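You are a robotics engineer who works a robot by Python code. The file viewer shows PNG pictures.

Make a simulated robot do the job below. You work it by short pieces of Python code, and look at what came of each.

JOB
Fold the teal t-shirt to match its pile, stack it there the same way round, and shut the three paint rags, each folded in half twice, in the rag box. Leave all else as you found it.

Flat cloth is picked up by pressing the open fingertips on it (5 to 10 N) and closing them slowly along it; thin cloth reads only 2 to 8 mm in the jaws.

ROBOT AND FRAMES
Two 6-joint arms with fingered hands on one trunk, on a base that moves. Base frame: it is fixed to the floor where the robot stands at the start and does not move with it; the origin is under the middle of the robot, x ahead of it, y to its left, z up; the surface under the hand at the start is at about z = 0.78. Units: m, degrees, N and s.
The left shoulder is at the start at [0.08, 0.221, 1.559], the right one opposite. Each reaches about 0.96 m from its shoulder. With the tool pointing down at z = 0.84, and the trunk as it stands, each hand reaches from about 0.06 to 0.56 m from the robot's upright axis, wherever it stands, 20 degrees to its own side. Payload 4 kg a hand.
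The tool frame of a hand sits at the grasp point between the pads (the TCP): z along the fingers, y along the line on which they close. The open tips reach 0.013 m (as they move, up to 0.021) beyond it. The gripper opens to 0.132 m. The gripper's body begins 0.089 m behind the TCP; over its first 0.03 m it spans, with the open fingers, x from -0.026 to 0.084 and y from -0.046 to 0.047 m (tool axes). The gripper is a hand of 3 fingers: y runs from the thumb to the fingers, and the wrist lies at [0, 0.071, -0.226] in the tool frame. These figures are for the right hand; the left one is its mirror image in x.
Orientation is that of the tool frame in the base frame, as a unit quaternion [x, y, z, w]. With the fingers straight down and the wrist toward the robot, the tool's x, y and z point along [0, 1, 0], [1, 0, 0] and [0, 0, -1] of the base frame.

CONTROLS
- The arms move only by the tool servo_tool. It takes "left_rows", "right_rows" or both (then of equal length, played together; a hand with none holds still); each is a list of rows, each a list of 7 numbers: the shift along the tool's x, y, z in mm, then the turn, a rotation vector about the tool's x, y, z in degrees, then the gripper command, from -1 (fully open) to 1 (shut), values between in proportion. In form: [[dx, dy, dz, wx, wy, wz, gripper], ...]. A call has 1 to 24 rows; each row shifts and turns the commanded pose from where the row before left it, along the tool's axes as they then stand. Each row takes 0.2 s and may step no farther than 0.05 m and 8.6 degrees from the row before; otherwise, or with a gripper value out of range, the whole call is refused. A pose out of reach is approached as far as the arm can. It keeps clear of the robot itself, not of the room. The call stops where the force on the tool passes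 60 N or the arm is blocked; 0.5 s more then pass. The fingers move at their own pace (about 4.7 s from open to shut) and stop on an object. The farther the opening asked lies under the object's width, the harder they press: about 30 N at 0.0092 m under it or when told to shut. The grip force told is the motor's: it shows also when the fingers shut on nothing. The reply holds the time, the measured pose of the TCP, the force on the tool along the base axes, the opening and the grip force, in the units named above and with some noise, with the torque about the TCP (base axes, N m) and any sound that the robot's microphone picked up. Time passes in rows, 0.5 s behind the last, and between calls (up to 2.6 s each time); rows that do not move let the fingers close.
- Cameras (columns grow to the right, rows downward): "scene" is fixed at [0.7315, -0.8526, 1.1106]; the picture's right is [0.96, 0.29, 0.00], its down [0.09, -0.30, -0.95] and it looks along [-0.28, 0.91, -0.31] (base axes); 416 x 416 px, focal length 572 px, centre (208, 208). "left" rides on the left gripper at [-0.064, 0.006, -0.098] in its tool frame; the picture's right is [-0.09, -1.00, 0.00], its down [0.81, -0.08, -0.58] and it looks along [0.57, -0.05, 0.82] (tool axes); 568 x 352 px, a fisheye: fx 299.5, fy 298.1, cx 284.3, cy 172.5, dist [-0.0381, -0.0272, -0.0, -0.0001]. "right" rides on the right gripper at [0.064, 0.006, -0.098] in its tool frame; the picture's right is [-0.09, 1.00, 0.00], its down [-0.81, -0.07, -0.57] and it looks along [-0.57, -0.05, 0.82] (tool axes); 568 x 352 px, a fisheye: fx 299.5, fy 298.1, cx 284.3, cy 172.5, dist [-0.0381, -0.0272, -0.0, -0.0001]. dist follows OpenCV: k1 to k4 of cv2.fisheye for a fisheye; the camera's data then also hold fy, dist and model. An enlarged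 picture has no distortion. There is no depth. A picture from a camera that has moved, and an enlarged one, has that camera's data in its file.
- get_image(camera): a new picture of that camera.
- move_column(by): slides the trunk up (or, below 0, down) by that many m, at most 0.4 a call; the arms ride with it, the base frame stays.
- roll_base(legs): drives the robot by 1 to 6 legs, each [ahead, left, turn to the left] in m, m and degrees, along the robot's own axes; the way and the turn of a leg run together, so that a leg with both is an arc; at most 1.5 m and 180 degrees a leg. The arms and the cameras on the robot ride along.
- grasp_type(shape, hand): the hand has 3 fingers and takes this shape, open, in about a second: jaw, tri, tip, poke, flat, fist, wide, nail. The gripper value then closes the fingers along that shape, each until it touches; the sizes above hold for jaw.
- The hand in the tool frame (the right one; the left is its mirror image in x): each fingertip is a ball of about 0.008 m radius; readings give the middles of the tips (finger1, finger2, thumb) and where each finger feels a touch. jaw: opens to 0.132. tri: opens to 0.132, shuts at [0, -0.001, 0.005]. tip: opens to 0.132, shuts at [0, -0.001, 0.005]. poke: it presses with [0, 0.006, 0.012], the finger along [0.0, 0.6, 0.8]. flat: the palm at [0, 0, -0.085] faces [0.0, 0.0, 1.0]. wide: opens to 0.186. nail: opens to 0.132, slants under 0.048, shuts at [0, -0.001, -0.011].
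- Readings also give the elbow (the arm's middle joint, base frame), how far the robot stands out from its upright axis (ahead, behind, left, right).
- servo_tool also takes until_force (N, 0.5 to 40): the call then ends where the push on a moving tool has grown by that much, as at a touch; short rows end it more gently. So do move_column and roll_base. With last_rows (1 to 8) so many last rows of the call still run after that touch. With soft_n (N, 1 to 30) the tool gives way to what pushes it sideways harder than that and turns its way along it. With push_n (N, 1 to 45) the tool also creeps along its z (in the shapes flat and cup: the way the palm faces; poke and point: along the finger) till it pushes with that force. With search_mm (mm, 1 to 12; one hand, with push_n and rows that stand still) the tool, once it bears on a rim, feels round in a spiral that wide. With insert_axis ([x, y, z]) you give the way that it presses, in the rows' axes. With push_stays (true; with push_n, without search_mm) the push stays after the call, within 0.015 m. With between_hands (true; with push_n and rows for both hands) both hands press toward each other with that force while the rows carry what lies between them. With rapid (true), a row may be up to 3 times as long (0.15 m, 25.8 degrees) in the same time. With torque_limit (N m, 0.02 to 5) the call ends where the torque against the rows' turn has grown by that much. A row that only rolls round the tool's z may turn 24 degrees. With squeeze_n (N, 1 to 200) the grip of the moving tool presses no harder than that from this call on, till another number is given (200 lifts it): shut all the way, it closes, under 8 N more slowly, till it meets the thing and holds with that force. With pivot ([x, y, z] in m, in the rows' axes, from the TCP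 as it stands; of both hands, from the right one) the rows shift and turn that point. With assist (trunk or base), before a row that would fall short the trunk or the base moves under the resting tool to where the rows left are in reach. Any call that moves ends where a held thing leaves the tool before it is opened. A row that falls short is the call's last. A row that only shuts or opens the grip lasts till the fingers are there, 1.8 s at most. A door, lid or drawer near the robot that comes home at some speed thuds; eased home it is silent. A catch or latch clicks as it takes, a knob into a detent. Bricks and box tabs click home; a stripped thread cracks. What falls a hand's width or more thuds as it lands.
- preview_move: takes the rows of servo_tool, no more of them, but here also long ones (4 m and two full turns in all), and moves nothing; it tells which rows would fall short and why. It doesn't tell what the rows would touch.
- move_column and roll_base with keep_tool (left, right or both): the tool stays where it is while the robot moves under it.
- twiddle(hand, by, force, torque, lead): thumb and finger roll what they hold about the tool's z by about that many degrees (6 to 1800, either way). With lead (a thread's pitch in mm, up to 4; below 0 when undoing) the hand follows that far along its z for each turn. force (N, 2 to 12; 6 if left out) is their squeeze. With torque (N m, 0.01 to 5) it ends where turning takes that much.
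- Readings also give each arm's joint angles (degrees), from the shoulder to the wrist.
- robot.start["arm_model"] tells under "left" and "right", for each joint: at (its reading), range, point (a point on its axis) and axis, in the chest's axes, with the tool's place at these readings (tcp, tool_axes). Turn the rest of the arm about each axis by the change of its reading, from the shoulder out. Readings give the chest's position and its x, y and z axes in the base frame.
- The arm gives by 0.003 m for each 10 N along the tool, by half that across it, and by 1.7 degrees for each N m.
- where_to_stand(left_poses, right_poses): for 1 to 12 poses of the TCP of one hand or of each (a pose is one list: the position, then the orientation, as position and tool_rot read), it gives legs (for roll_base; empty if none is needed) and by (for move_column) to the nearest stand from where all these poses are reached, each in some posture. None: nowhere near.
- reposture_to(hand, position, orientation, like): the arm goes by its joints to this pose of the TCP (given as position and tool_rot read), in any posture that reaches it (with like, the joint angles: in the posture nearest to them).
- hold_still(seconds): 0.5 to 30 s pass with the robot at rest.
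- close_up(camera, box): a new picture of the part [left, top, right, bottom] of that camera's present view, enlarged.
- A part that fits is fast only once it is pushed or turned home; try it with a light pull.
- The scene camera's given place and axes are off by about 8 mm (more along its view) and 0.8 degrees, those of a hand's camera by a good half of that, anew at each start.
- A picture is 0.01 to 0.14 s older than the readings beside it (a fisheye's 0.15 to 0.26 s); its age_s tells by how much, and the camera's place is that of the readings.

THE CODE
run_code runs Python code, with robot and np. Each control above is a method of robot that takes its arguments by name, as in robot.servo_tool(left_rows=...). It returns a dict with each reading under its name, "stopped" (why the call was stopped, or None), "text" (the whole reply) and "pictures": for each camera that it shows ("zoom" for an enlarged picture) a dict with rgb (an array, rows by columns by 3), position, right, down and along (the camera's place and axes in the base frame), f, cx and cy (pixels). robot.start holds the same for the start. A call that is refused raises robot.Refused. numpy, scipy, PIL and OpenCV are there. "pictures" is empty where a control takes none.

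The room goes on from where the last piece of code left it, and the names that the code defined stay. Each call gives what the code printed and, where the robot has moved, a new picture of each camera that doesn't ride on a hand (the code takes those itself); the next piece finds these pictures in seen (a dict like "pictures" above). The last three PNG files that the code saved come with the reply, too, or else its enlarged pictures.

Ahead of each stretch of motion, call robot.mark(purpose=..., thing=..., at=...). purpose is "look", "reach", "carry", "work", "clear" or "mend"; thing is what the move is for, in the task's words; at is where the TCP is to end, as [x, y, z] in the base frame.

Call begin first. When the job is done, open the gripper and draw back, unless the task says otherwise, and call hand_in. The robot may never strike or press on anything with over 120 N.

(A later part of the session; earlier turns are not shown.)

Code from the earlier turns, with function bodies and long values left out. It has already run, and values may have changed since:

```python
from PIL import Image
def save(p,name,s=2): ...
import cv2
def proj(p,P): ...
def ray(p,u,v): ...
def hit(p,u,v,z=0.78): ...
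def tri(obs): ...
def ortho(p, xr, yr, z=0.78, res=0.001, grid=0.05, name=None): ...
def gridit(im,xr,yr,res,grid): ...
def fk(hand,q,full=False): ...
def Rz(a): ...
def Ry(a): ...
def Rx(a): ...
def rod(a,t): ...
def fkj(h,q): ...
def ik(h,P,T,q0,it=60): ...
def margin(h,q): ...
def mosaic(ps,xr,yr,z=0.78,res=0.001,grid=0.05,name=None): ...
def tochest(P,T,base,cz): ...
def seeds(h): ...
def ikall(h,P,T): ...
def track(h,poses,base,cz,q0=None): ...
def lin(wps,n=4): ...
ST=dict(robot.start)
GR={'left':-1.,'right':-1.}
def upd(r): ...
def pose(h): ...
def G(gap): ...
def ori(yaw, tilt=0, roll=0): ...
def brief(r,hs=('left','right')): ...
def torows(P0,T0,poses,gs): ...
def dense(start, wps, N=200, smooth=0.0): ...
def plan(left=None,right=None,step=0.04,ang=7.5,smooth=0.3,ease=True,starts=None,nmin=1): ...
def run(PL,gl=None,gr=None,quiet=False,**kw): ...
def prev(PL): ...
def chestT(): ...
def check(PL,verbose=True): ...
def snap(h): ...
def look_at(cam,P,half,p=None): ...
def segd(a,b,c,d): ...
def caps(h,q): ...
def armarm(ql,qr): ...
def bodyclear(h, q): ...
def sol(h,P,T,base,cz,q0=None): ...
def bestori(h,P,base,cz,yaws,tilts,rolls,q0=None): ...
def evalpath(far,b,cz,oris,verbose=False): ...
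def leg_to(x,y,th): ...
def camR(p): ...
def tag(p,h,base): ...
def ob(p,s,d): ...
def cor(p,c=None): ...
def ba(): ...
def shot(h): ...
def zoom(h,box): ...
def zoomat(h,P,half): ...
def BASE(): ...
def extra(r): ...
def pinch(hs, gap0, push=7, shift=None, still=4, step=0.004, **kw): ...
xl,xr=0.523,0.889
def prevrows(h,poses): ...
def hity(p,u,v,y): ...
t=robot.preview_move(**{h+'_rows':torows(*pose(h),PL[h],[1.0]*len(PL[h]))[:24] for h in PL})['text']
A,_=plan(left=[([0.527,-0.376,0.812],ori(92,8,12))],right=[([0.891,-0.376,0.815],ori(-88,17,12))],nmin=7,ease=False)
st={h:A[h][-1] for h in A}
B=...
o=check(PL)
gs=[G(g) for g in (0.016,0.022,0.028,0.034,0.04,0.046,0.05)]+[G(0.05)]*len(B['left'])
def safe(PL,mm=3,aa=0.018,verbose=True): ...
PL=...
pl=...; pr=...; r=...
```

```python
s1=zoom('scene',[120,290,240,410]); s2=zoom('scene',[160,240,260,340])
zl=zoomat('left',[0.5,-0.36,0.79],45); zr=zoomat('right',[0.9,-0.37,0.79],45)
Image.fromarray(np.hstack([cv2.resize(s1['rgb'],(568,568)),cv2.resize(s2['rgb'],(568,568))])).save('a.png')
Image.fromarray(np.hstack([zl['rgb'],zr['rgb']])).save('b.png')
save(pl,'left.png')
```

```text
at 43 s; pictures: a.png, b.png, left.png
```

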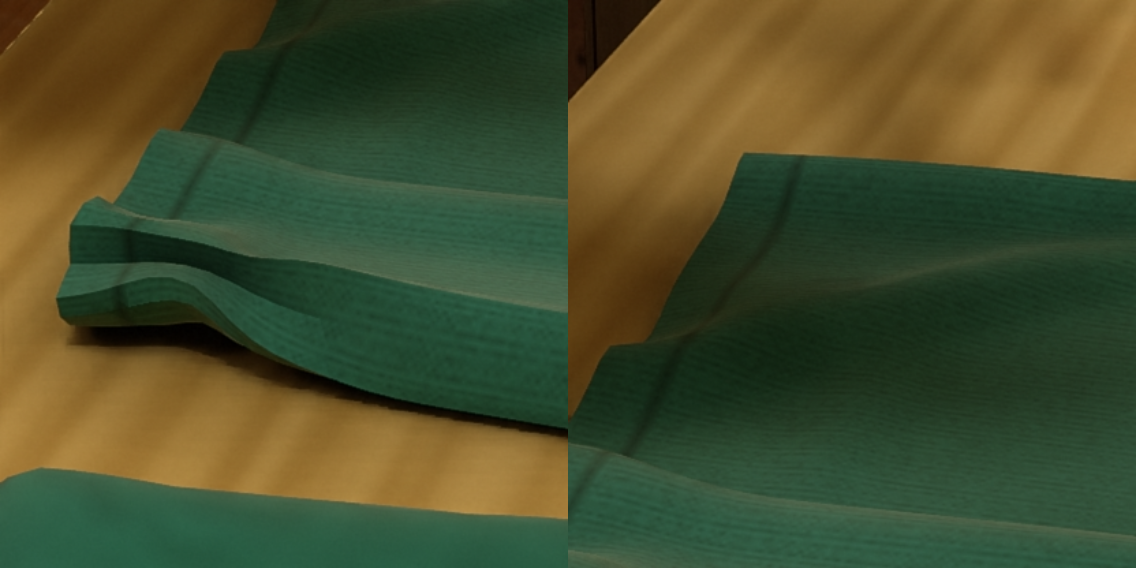

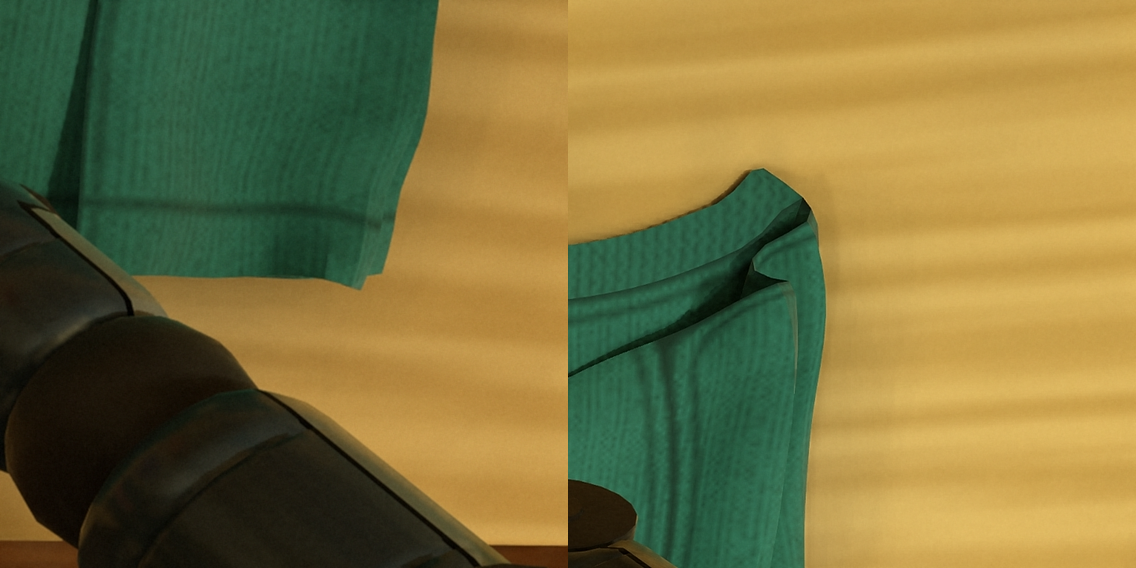

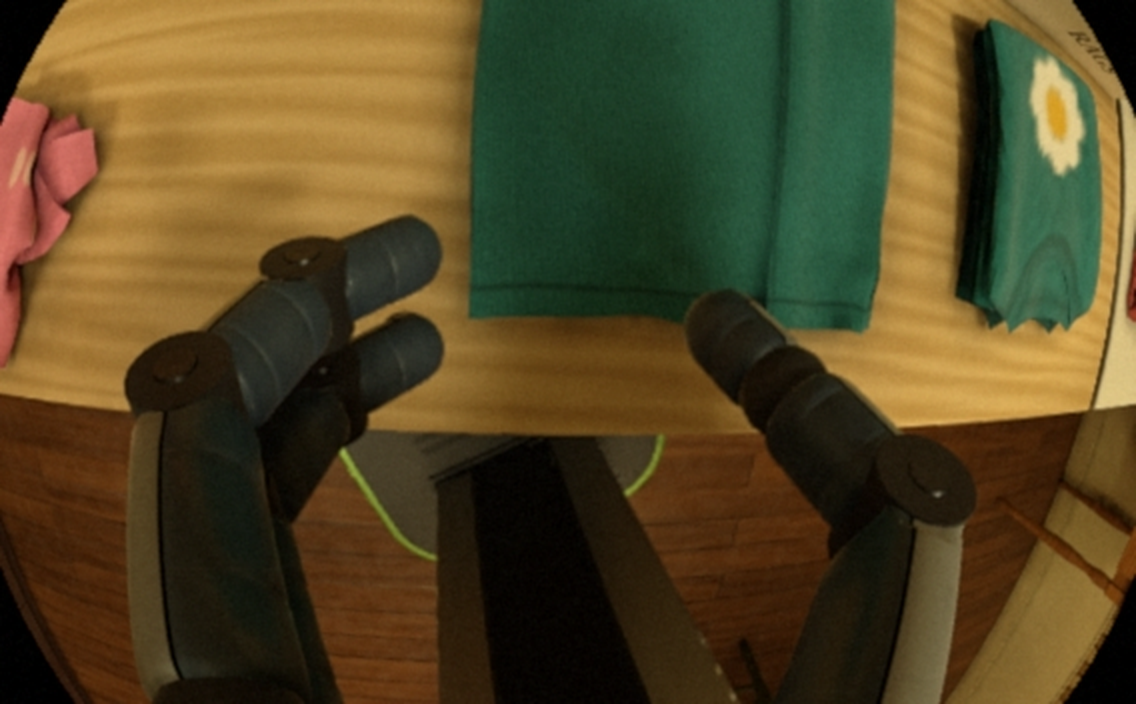

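```python
zs=zoomat('right',[0.80,-0.10,0.783],70); ortho(zs,(0.70,0.92),(-0.22,0.0),z=0.783,res=0.0004,grid=0.02,name='a.png')
gR=np.array([0.797,-0.105])
PL,_=plan(left=[([0.535,-0.12,0.90],ori(92,10,-12)),([0.54,-0.105,0.85],ori(92,3,-15))],right=[([0.81,-0.12,0.88],ori(-88,6,0)),([*gR,0.80],ori(-88,0,0))],smooth=0.5,step=0.035)
safe(PL)
```

```text
left rows 8 min margin 31 bad [] end q [-26.  -3.   0.  84.  56. -84.  80.]
right rows 8 min margin 40 bad [] end q [  3.  16.   0.  56.  42. -60.  97.]
arm-arm min 0.097 at 0
at 43 s; pictures: scene, a.png
```

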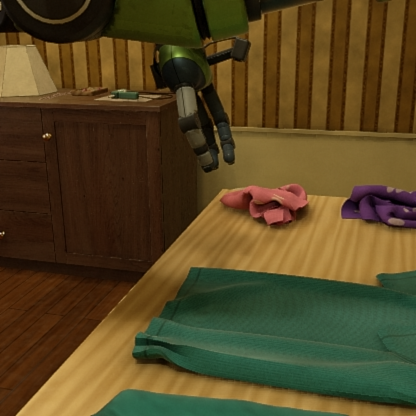

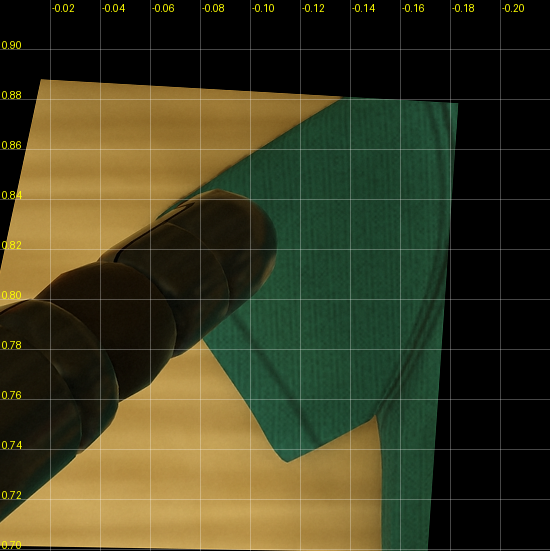

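```python
gR=np.array([0.802,-0.104])
PL,_=plan(left=[([0.535,-0.12,0.90],ori(92,10,-12)),([0.54,-0.115,0.85],ori(92,3,-15))],right=[([0.81,-0.115,0.87],ori(-88,3,0)),([*gR,0.7985],ori(-88,0,0))],smooth=0.5,step=0.03)
if safe(PL):
    robot.mark(purpose='reach',thing='teal t-shirt sleeve',at=[*gR,0.795])
    r=run(PL,gl=G(0.05),gr=G(0.036)); extra(r)
    r=pinch(('right',),0.036,shift={'right':[0,-0.013,0]},step=0.006)
    pl=shot('left'); pr=shot('right'); save(pr,'right.png')
```

```text
left rows 9 min margin 32 bad [] end q [-28.  -3.   0.  84.  56. -83.  81.]
right rows 9 min margin 38 bad [] end q [  3.  17.   0.  54.  43. -59.  96.]
arm-arm min 0.096 at 0
t=45.5 stopped=None
  left p=[0.5399, -0.1146, 0.8505] F=[-0.6, -0.8, 0.3] gap=0.049 gf=0.0 q=[-28.1, -3.9, 0.0, 84.6, 55.9, -82.7, 80.4]
  right p=[0.8018, -0.1035, 0.7981] F=[0.0, -0.4, 0.8] gap=0.0362 gf=0.0 q=[2.8, 15.8, 0.0, 55.7, 42.4, -59.6, 97.0]
  >> ['stops so far: 1']
t=48.4 stopped=None
  right p=[0.8025, -0.1161, 0.7925] F=[0.1, 1.8, 8.0] gap=0.0111 gf=30.0 q=[4.3, 15.3, 0.0, 55.3, 43.0, -59.8, 94.9]
  >> ['stops so far: 1']
   right [[0.0122, 0.0075, 0.0021], [-0.0118, 0.0067, 0.0023], [0.0001, -0.0051, -0.0004]]
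at 48 s; pictures: scene, right.png
```

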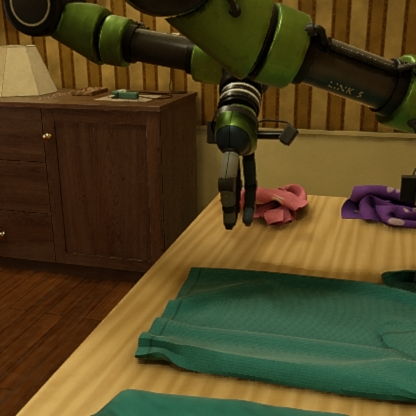

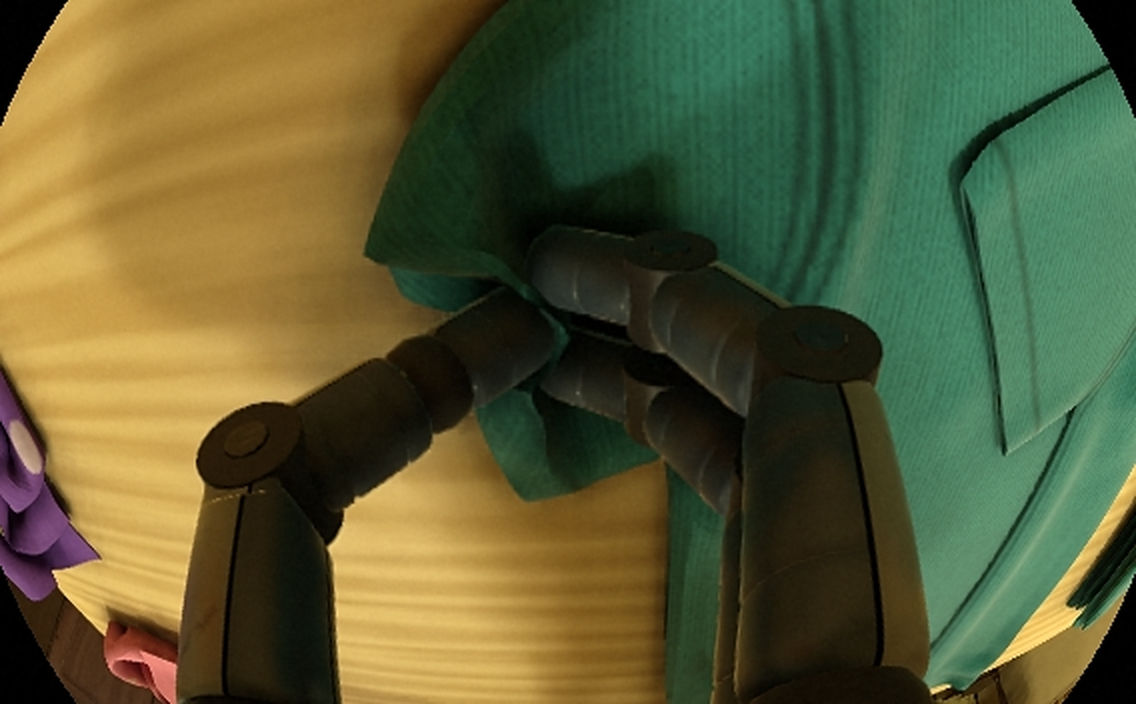

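```python
def arc(x,yc,rad,a0,a1,n,z0=0.79,zs=1.0): return [np.array([x,yc+rad*np.cos(a),z0+zs*rad*np.sin(a)]) for a in np.radians(np.linspace(a0,a1,n+1))[1:]]
Ps=arc(0.802,-0.222,0.106,0,90,9,z0=0.793,zs=1.0)
PL={'right':[(P,ori(-88,2+6*k/8,10*k/8)) for k,P in enumerate(Ps)]}
if safe(PL):
    robot.mark(purpose='work',thing='teal t-shirt sleeve',at=list(map(float,Ps[-1])))
    r=run(PL); extra(r)
    pl=shot('left'); pr=shot('right'); save(pr,'right.png'); save(pl,'left.png'); save(zoom('scene',[150,180,416,416]),'a.png')
```

```text
right rows 9 min margin 36 bad [] end q [ 22.  -0.   0.  90.  49. -79.  88.]
arm-arm min 0.132 at 0
t=50.7 stopped=None
  right p=[0.8016, -0.2224, 0.8964] F=[0.2, -0.7, 0.5] gap=0.0103 gf=29.8 q=[22.3, -1.0, 0.0, 90.9, 49.5, -79.1, 88.3]
  >> ['stops so far: 1']
at 51 s; pictures: scene, right.png, left.png, a.png
```

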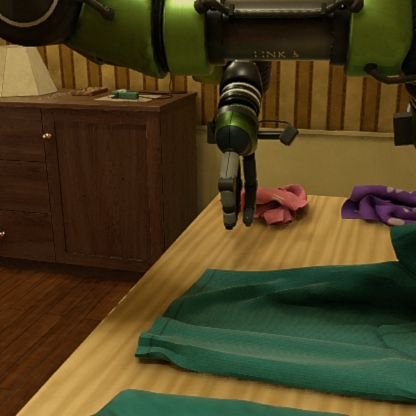

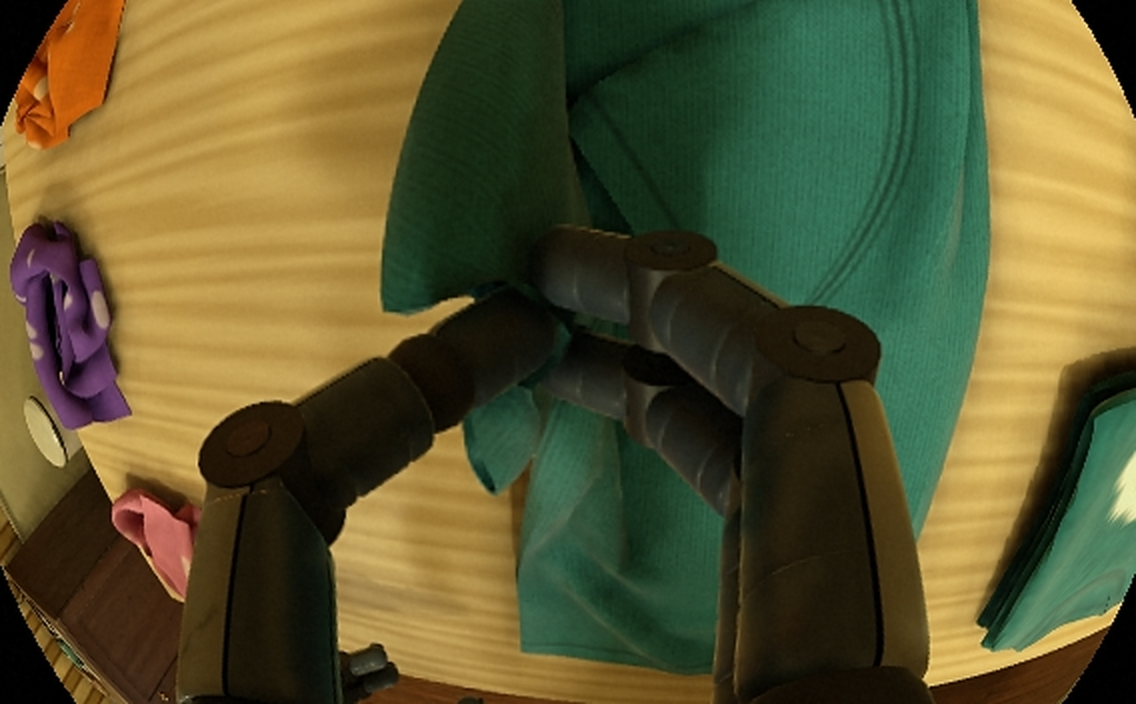

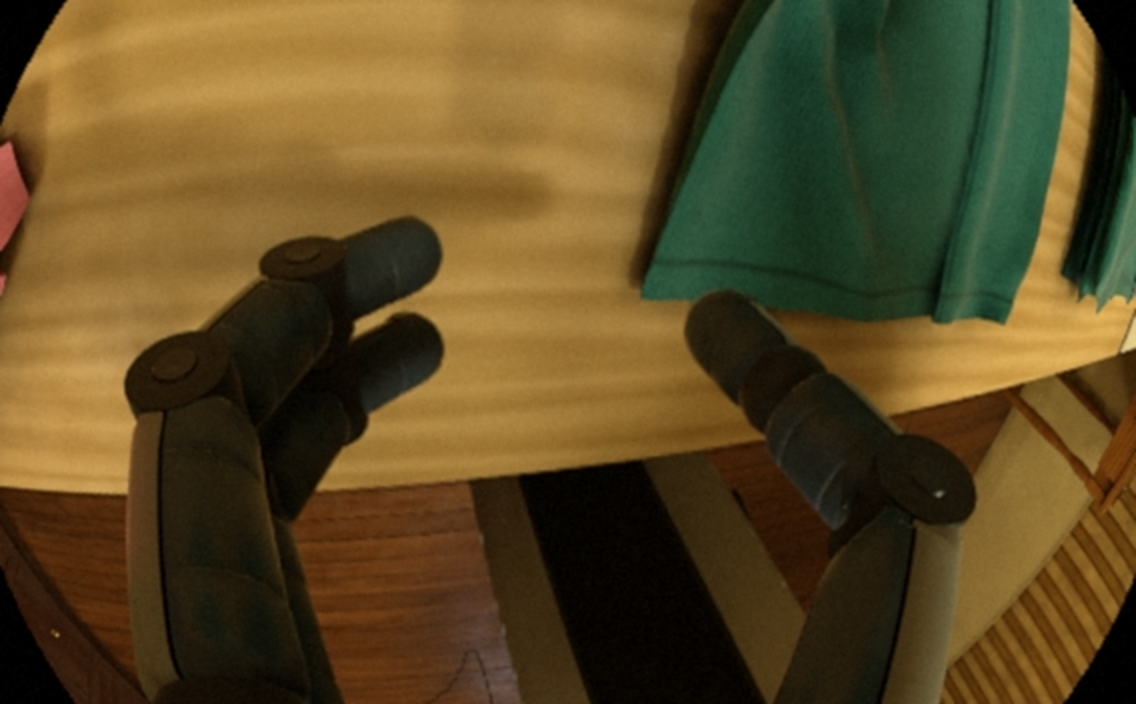

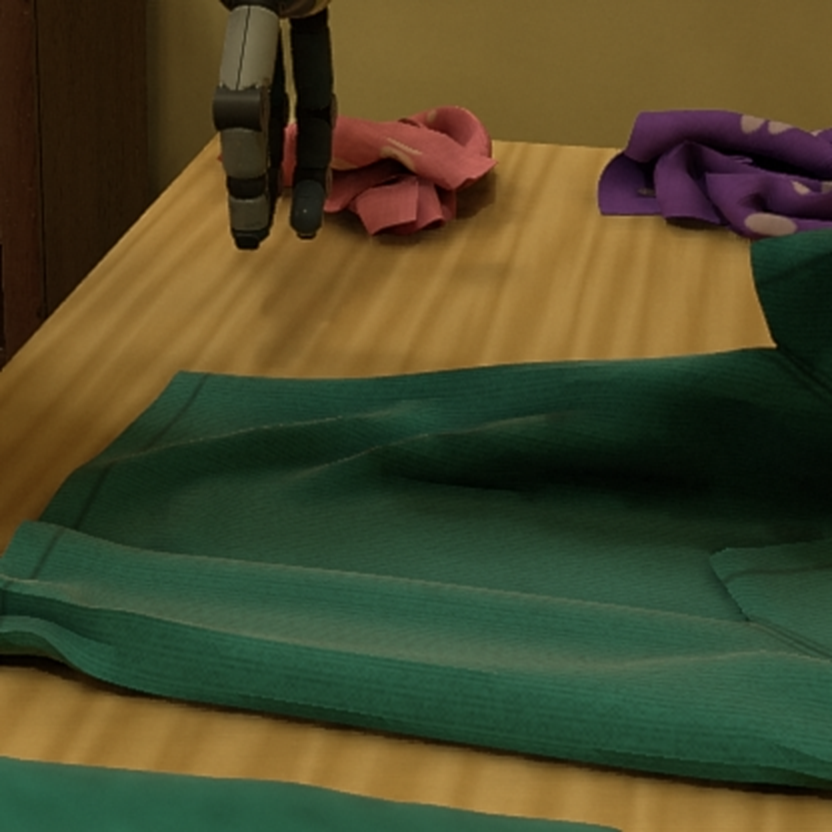

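```python
sz=zoom('scene',[150,180,416,416])
print('corner',tri([(sz,90,186),(pl,321,149),(pr,260.5,325.5)]))
def curve(pa,ptsa,pb,ptsb):
    # for each point in view a, the nearest ray along a polyline in view b
    B=lin(ptsb,12); out=[]
    for u,v in ptsa:
        best=min((tri([(pa,u,v),(pb,b[0],b[1])]) for b in B),key=lambda t:t[1][0]); out.append(best[0]); print(best[0],round(best[1][0],4))
    return out
curve(sz,[(120,188),(160,189),(200,187),(250,183),(300,180),(385,174)],pl,np.array([(642,298),(665,235),(690,165),(715,95),(745,20),(765,-20),(790,-60)])/2);
zl=zoom('left',[300,0,480,170]); save(zl,'a.png')
```

```text
corner (array([ 0.513 , -0.1596,  0.7869]), [0.0006836072585422259, 0.000630630807112956, 0.00030564273029427786])
[ 0.542  -0.163   0.7894] 0.0
[ 0.5788 -0.1662  0.7942] 0.0002
[ 0.6135 -0.1695  0.8018] 0.0001
[ 0.6445 -0.1719  0.8092] 0.0108
[ 0.6645 -0.1707  0.8116] 0.0309
[ 0.6972 -0.1733  0.8171] 0.0637
at 51 s; pictures: a.png
```

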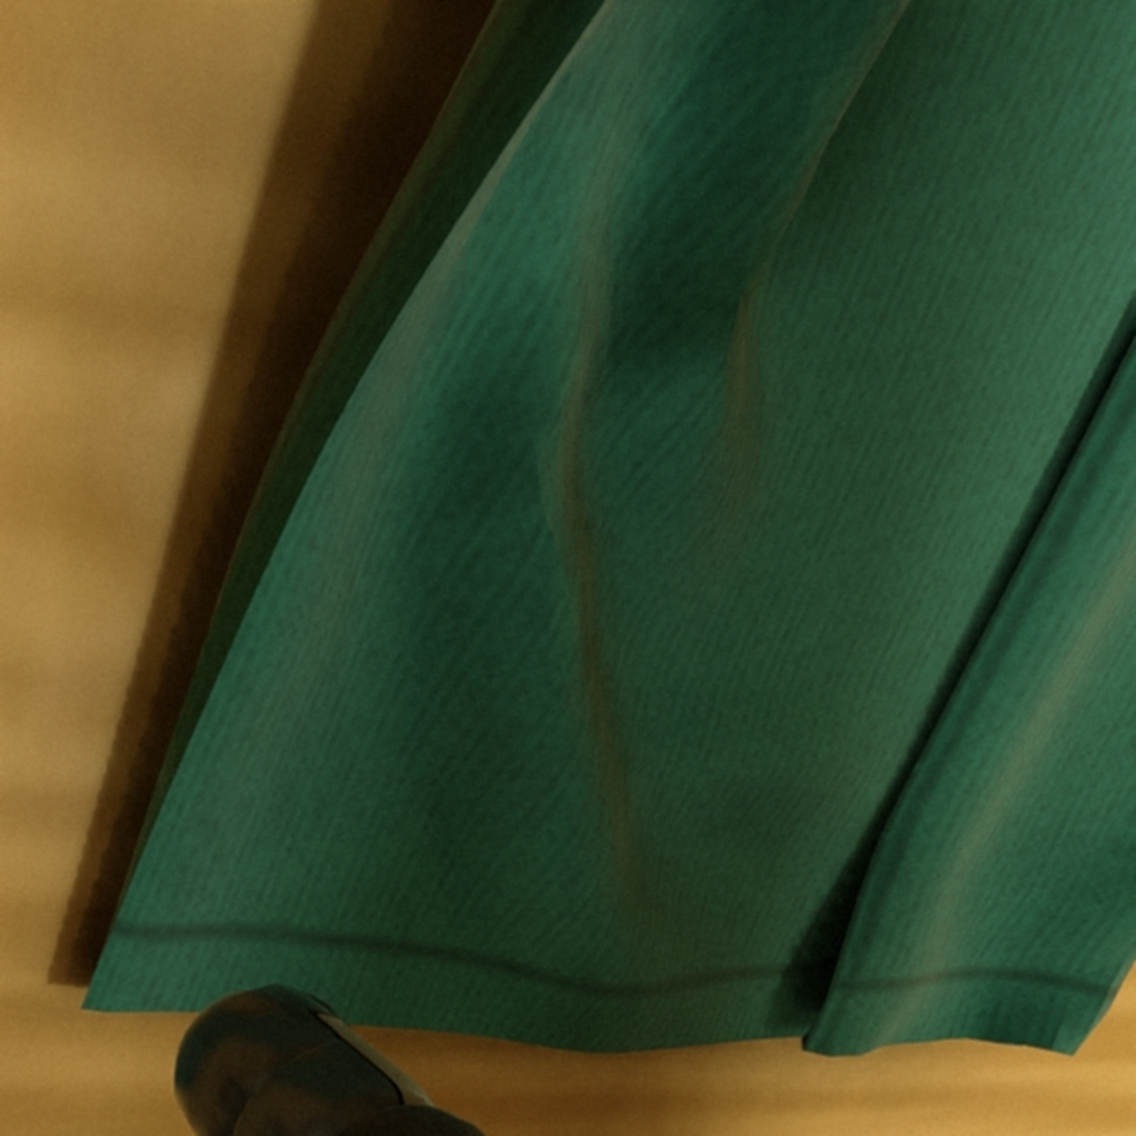

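```python
seam=curve(sz,[(90,186),(120,188),(160,189),(200,187),(250,183),(300,180),(385,174)],zl,np.array([(85,1008),(150,830),(230,650),(320,450),(400,310),(500,165),(600,5),(700,-140)])/2)
for uv in ((150,815),(215,630),(290,410),(390,210),(495,5)): print('lower',hit(zl,uv[0]/2,uv[1]/2,0.787),'shadow',)
for uv in ((48,982),(130,680),(200,400),(310,5)): print('shadow',hit(zl,uv[0]/2,uv[1]/2,0.78))
zr=zoomat('right',[0.62,-0.18,0.80],60); save(zr,'a.png')
```

```text
[ 0.5142 -0.1604  0.7865] 0.0006
[ 0.5425 -0.1628  0.7892] 0.0005
[ 0.5784 -0.1671  0.7948] 0.0004
[ 0.6142 -0.1737  0.8037] 0.0002
[ 0.6503 -0.1815  0.8141] 0.0062
[ 0.6704 -0.1811  0.8156] 0.0259
[ 0.7032 -0.1853  0.8195] 0.0581
lower [ 0.5444 -0.1633  0.787 ] shadow
lower [ 0.5706 -0.1667  0.787 ] shadow
lower [ 0.5972 -0.1699  0.787 ] shadow
lower [ 0.6185 -0.1765  0.787 ] shadow
lower [ 0.6379 -0.1829  0.787 ] shadow
shadow [ 0.5135 -0.1556  0.78  ]
shadow [ 0.5617 -0.1591  0.78  ]
shadow [ 0.5967 -0.1608  0.78  ]
shadow [ 0.6356 -0.1641  0.78  ]
at 51 s; pictures: a.png
```

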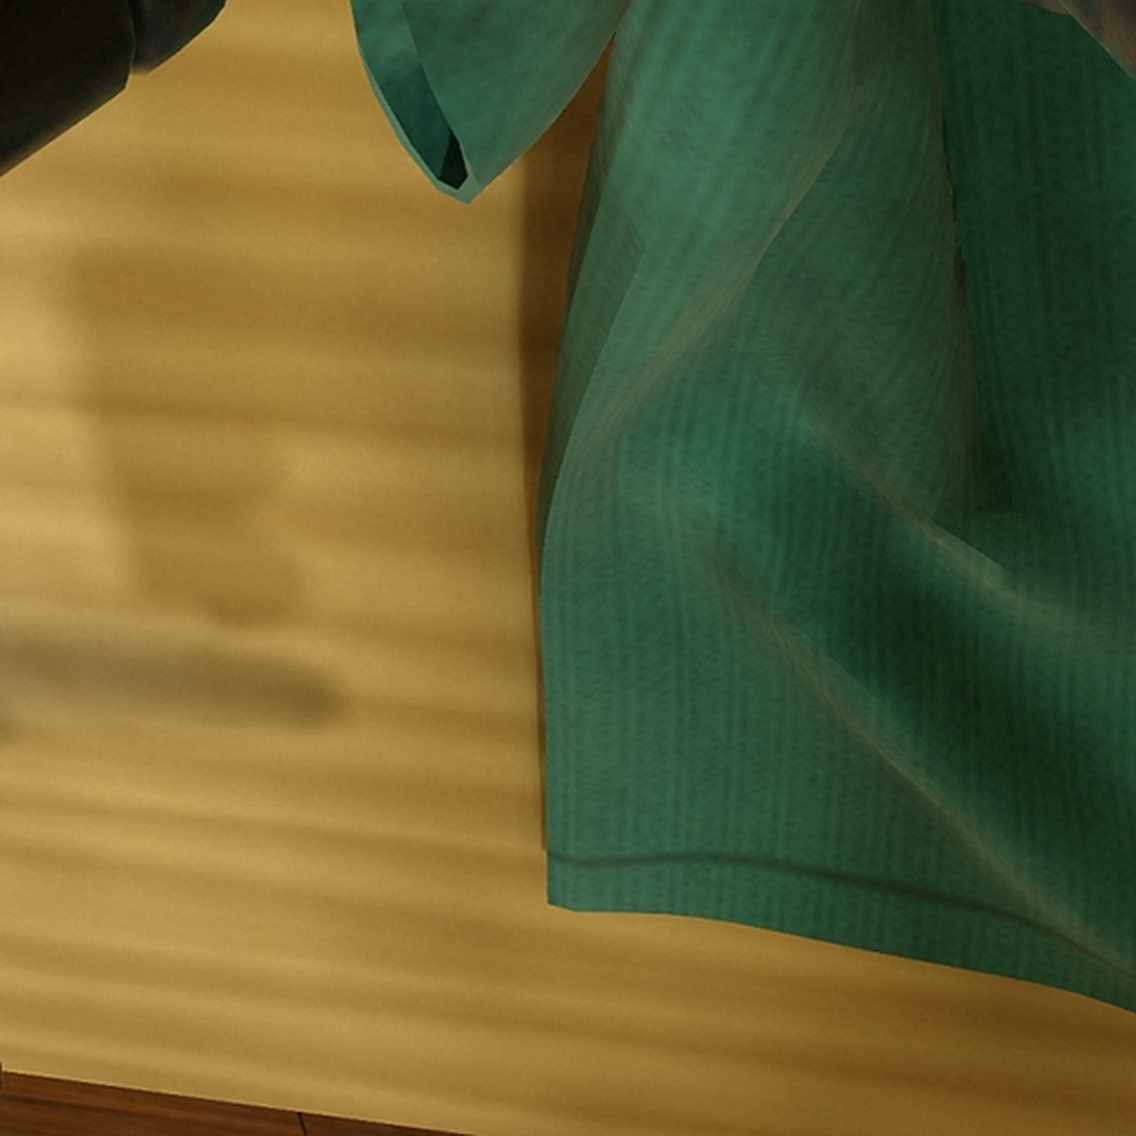

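```python
Tl=ori(90,0,-20)
A,_=plan(left=[([0.558,-0.160,0.828],Tl),([0.56,-0.1735,0.8035],Tl)],smooth=0.4,step=0.02)
B,_=plan(left=[([0.56,-0.1875,0.7955],Tl)],starts={'left':A['left'][-1]},nmin=7,ease=False)
PL={'left':A['left']+B['left']+[B['left'][-1]]*2}
gs=[G(0.04)]*len(A['left'])+[G(g) for g in (0.035,0.03,0.025,0.02,0.015,0.01,0.004)]+[1.0]*2
if safe(PL):
    robot.mark(purpose='reach',thing='teal t-shirt side seam',at=[0.56,-0.1875,0.7955])
    r=run(PL,gl=gs); extra(r); print(ST['left_fingertips'])
    pl=shot('left'); save(pl,'left.png'); save(zoom('scene',[150,180,416,416]),'a.png')
```

```text
left rows 15 min margin 33 bad [] end q [-37.   7.   0.  60.  64. -73.  72.]
arm-arm min 0.150 at 12
t=54.6 stopped=None
  left p=[0.5606, -0.1875, 0.7948] F=[-0.6, -0.4, 0.6] gap=0.009 gf=29.8 q=[-36.9, 6.6, 0.0, 60.6, 63.7, -73.0, 73.2]
  >> ['stops so far: 1']
[[-0.0126, 0.0074, 0.0026], [0.0112, 0.0052, 0.0033], [0.0, -0.0051, -0.0006]]
at 55 s; pictures: scene, left.png, a.png
```

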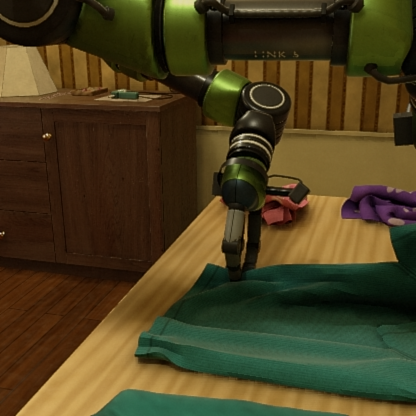

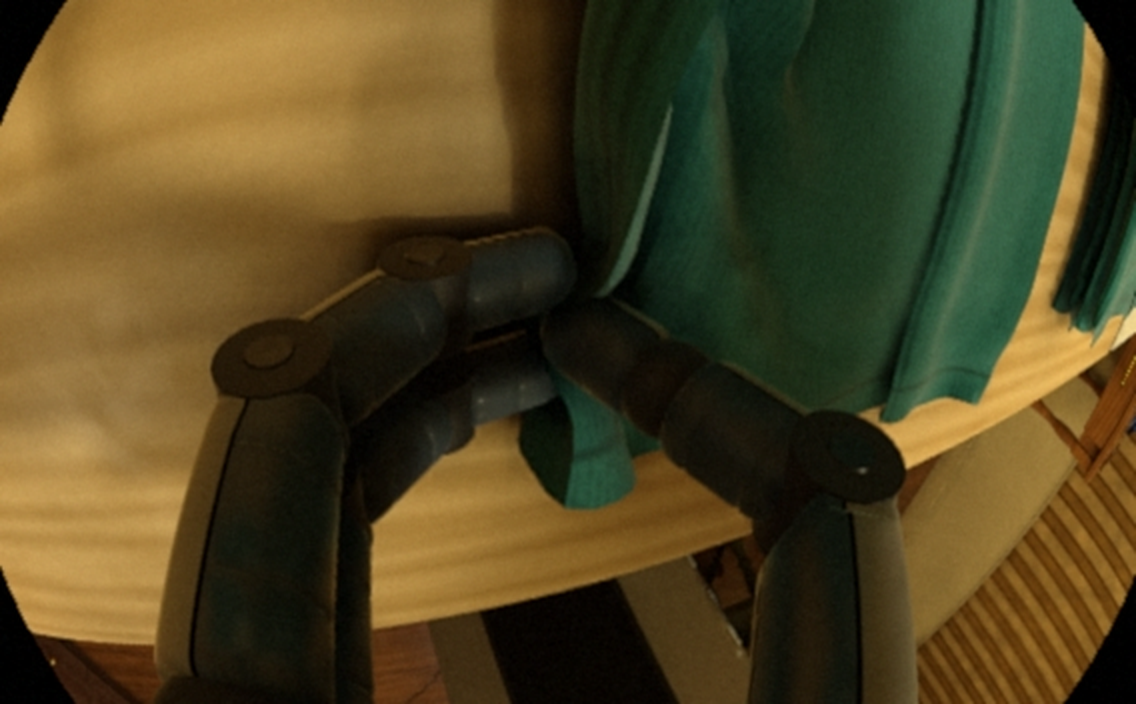

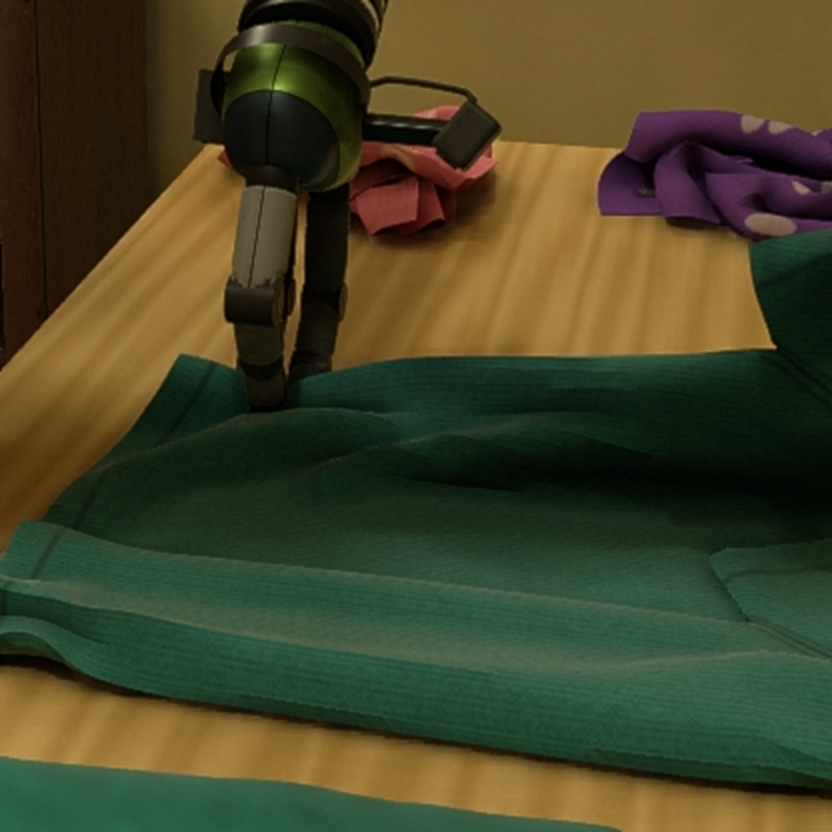

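```python
PL,_=plan(left=[([0.553,-0.205,0.828],ori(90,0,-10)),([0.546,-0.245,0.838],ori(90,0,5)),([0.543,-0.283,0.808],ori(90,0,20))],
          right=[([0.802,-0.228,0.896],ori(-88,8,11)),([0.802,-0.278,0.878],ori(-88,8,16)),([0.802,-0.318,0.818],ori(-88,8,22))],smooth=0.5,step=0.012,ang=4)
if safe(PL):
    robot.mark(purpose='work',thing='teal t-shirt',at=[0.802,-0.318,0.818])
    r=run(PL); extra(r)
    pl=shot('left'); pr=shot('right'); save(pr,'right.png'); save(pl,'left.png'); save(zoom('scene',[120,180,416,416]),'a.png')
```

```text
left rows 15 min margin 38 bad [] end q [-69.  17.   0.  57.  18. -62. 122.]
right rows 15 min margin 28 bad [] end q [ 43.   5.   0.  65.  61. -87.  60.]
arm-arm min 0.020 at 14
t=58.7 stopped=None
  left p=[0.5422, -0.2825, 0.8081] F=[0.4, 1.2, 0.3] gap=0.0089 gf=29.9 q=[-69.2, 16.8, 0.0, 58.0, 17.3, -62.9, 122.8]
  right p=[0.8013, -0.319, 0.8179] F=[0.4, -0.9, 0.8] gap=0.0103 gf=29.8 q=[43.1, 4.8, 0.0, 65.9, 61.3, -87.6, 60.2]
  >> ['stops so far: 1']
at 59 s; pictures: scene, right.png, left.png, a.png
```

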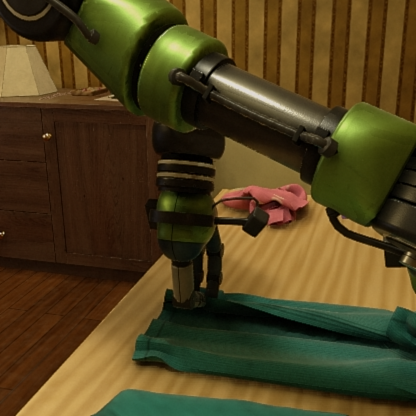

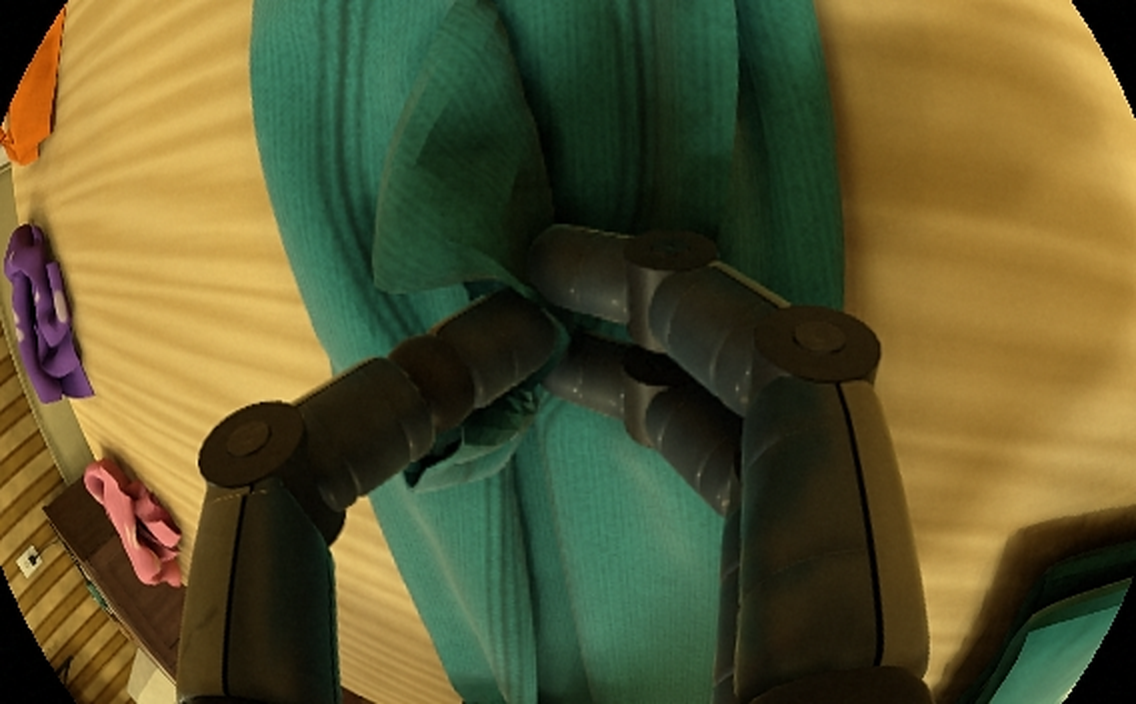

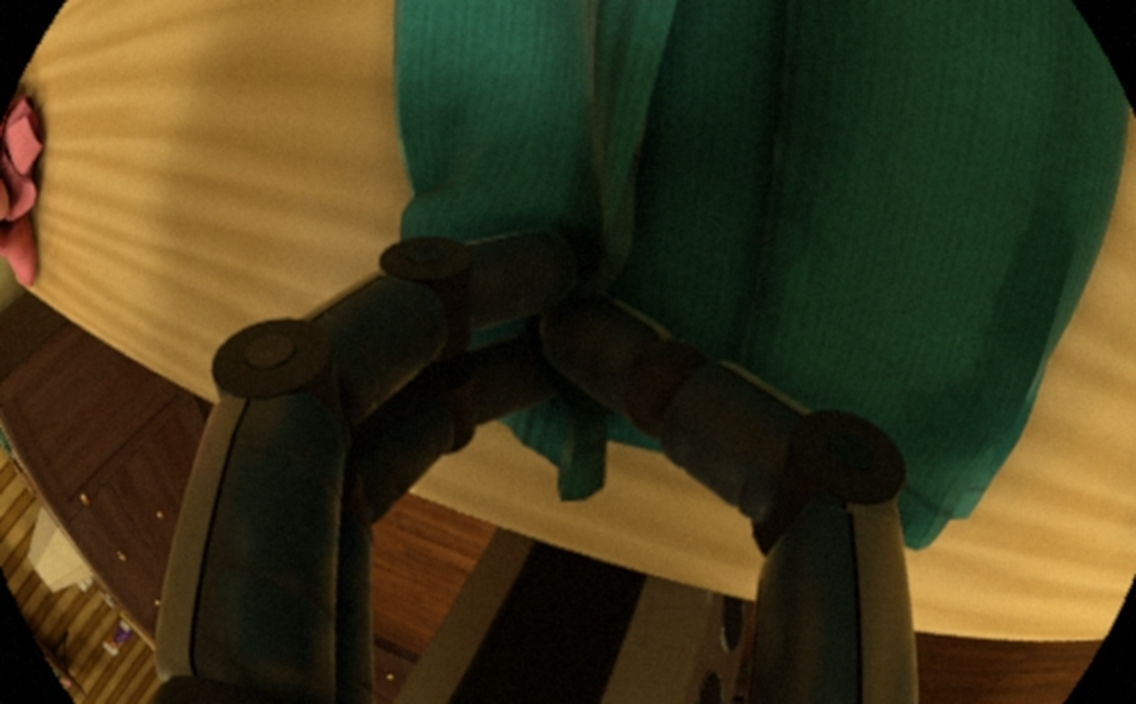

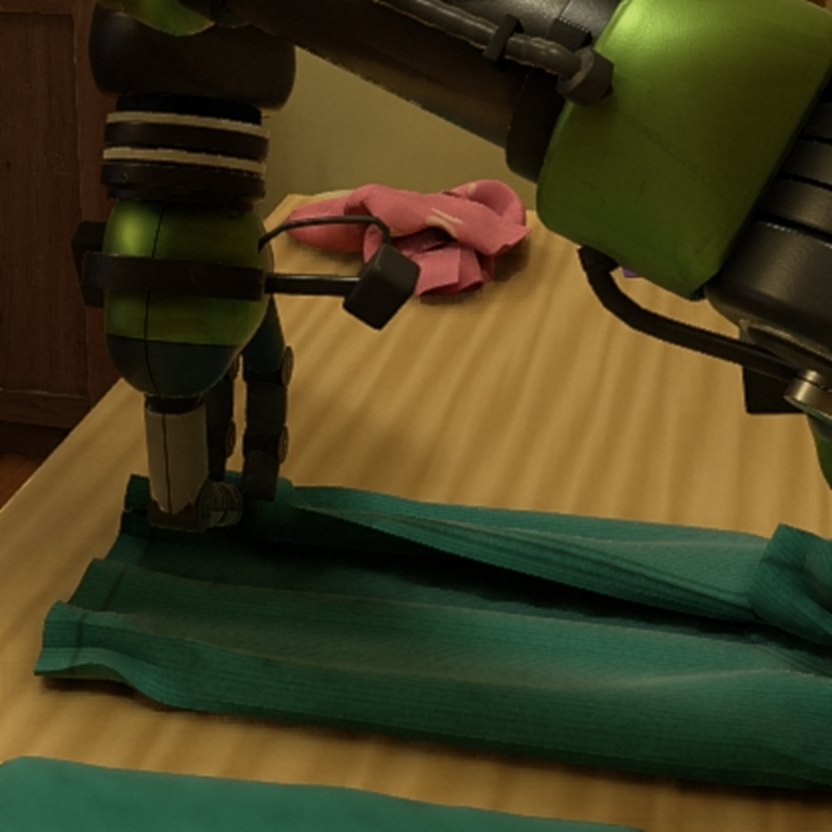

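```python
vr=[zoom('right',b) for b in ([60,0,330,120],[240,0,510,120],[120,150,400,352])]; vl=[zoom('left',b) for b in ([100,0,380,120],[300,0,568,200])]
a=mosaic(vr,(0.46,0.98),(-0.44,-0.14),z=0.792,res=0.0006,grid=0.025); b=mosaic(vl,(0.46,0.98),(-0.44,-0.14),z=0.792,res=0.0006,grid=0.025)
Image.fromarray(np.hstack([a,b])).save('a.png'); save(vr[0],'b.png')
```

```text
at 59 s; pictures: a.png, b.png
```

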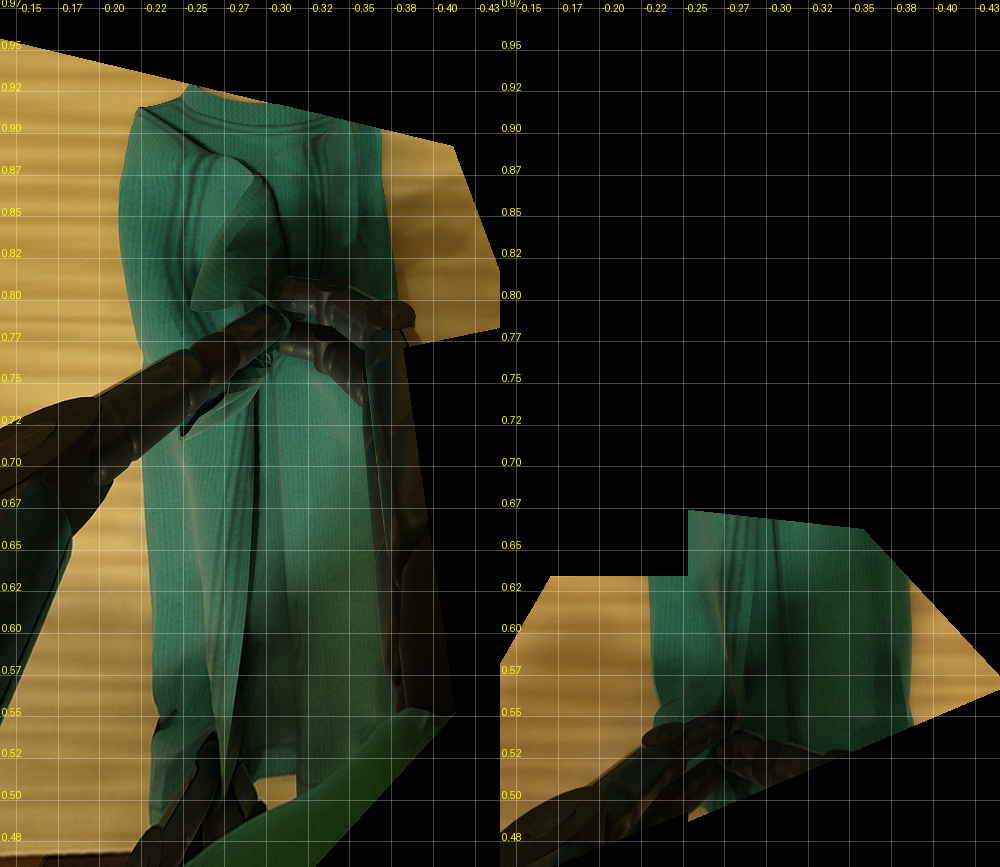

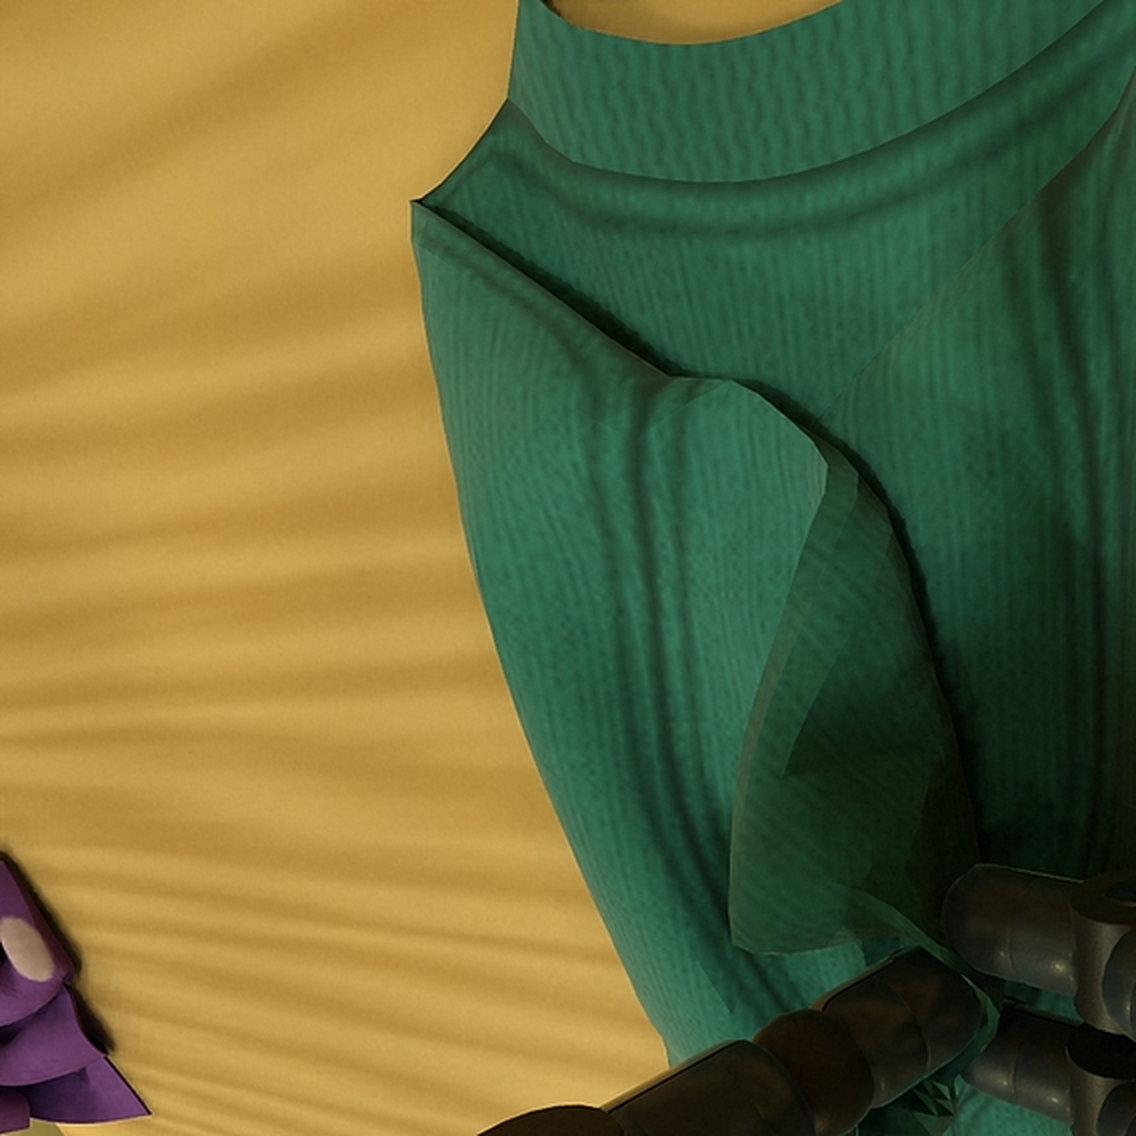

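```python
A,_=plan(left=[([0.541,-0.288,0.814],ori(90,0,13))],right=[([0.803,-0.352,0.820],ori(-88,6,20))],nmin=8,ease=False)
st={h:A[h][-1] for h in A}
B,_=plan(left=[([0.535,-0.280,0.86],ori(90,4,0)),([0.55,-0.20,0.95],ori(90,20,-8))],right=[([0.806,-0.378,0.85],ori(-88,6,18)),([0.84,-0.33,0.97],ori(-88,20,10))],starts=st,smooth=0.4,step=0.03)
PL={h:A[h]+B[h] for h in A}
gs=[G(g) for g in (0.016,0.022,0.028,0.034,0.04,0.046,0.05,0.05)]+[G(0.05)]*len(B['left'])
if safe(PL):
    robot.mark(purpose='clear',thing='teal t-shirt',at=[0.84,-0.33,0.97])
    r=run(PL,gl=gs,gr=gs); extra(r)
    vr=[zoom('right',b) for b in ([140,0,430,150],[140,100,430,352])]; vl=[zoom('left',b) for b in ([240,0,500,120],)]
    a=mosaic(vr,(0.46,0.98),(-0.46,-0.14),z=0.792,res=0.0006,grid=0.025); b=mosaic(vl,(0.46,0.98),(-0.46,-0.14),z=0.792,res=0.0006,grid=0.025)
    Image.fromarray(np.hstack([a,b])).save('a.png'); save(zoom('scene',[120,180,416,416]),'b.png'); save(shot('right'),'right.png')
```

```text
left rows 16 min margin 38 bad [] end q [-49. -11.   0. 108.  42. -66.  96.]
right rows 16 min margin 19 bad [] end q [ 38.  -2.   0. 102.  52. -89.  78.]
arm-arm min 0.025 at 0
t=62.5 stopped=None
  left p=[0.5492, -0.1994, 0.9497] F=[0.9, -0.4, -0.2] gap=0.0489 gf=0.1 q=[-49.0, -11.5, 0.0, 108.7, 42.2, -66.0, 95.9]
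  right p=[0.84, -0.3297, 0.9695] F=[0.7, -0.6, -0.1] gap=0.049 gf=0.0 q=[38.7, -2.3, 0.0, 102.6, 52.0, -89.1, 78.3]
  >> ['stops so far: 1']
at 63 s; pictures: scene, a.png, b.png, right.png
```

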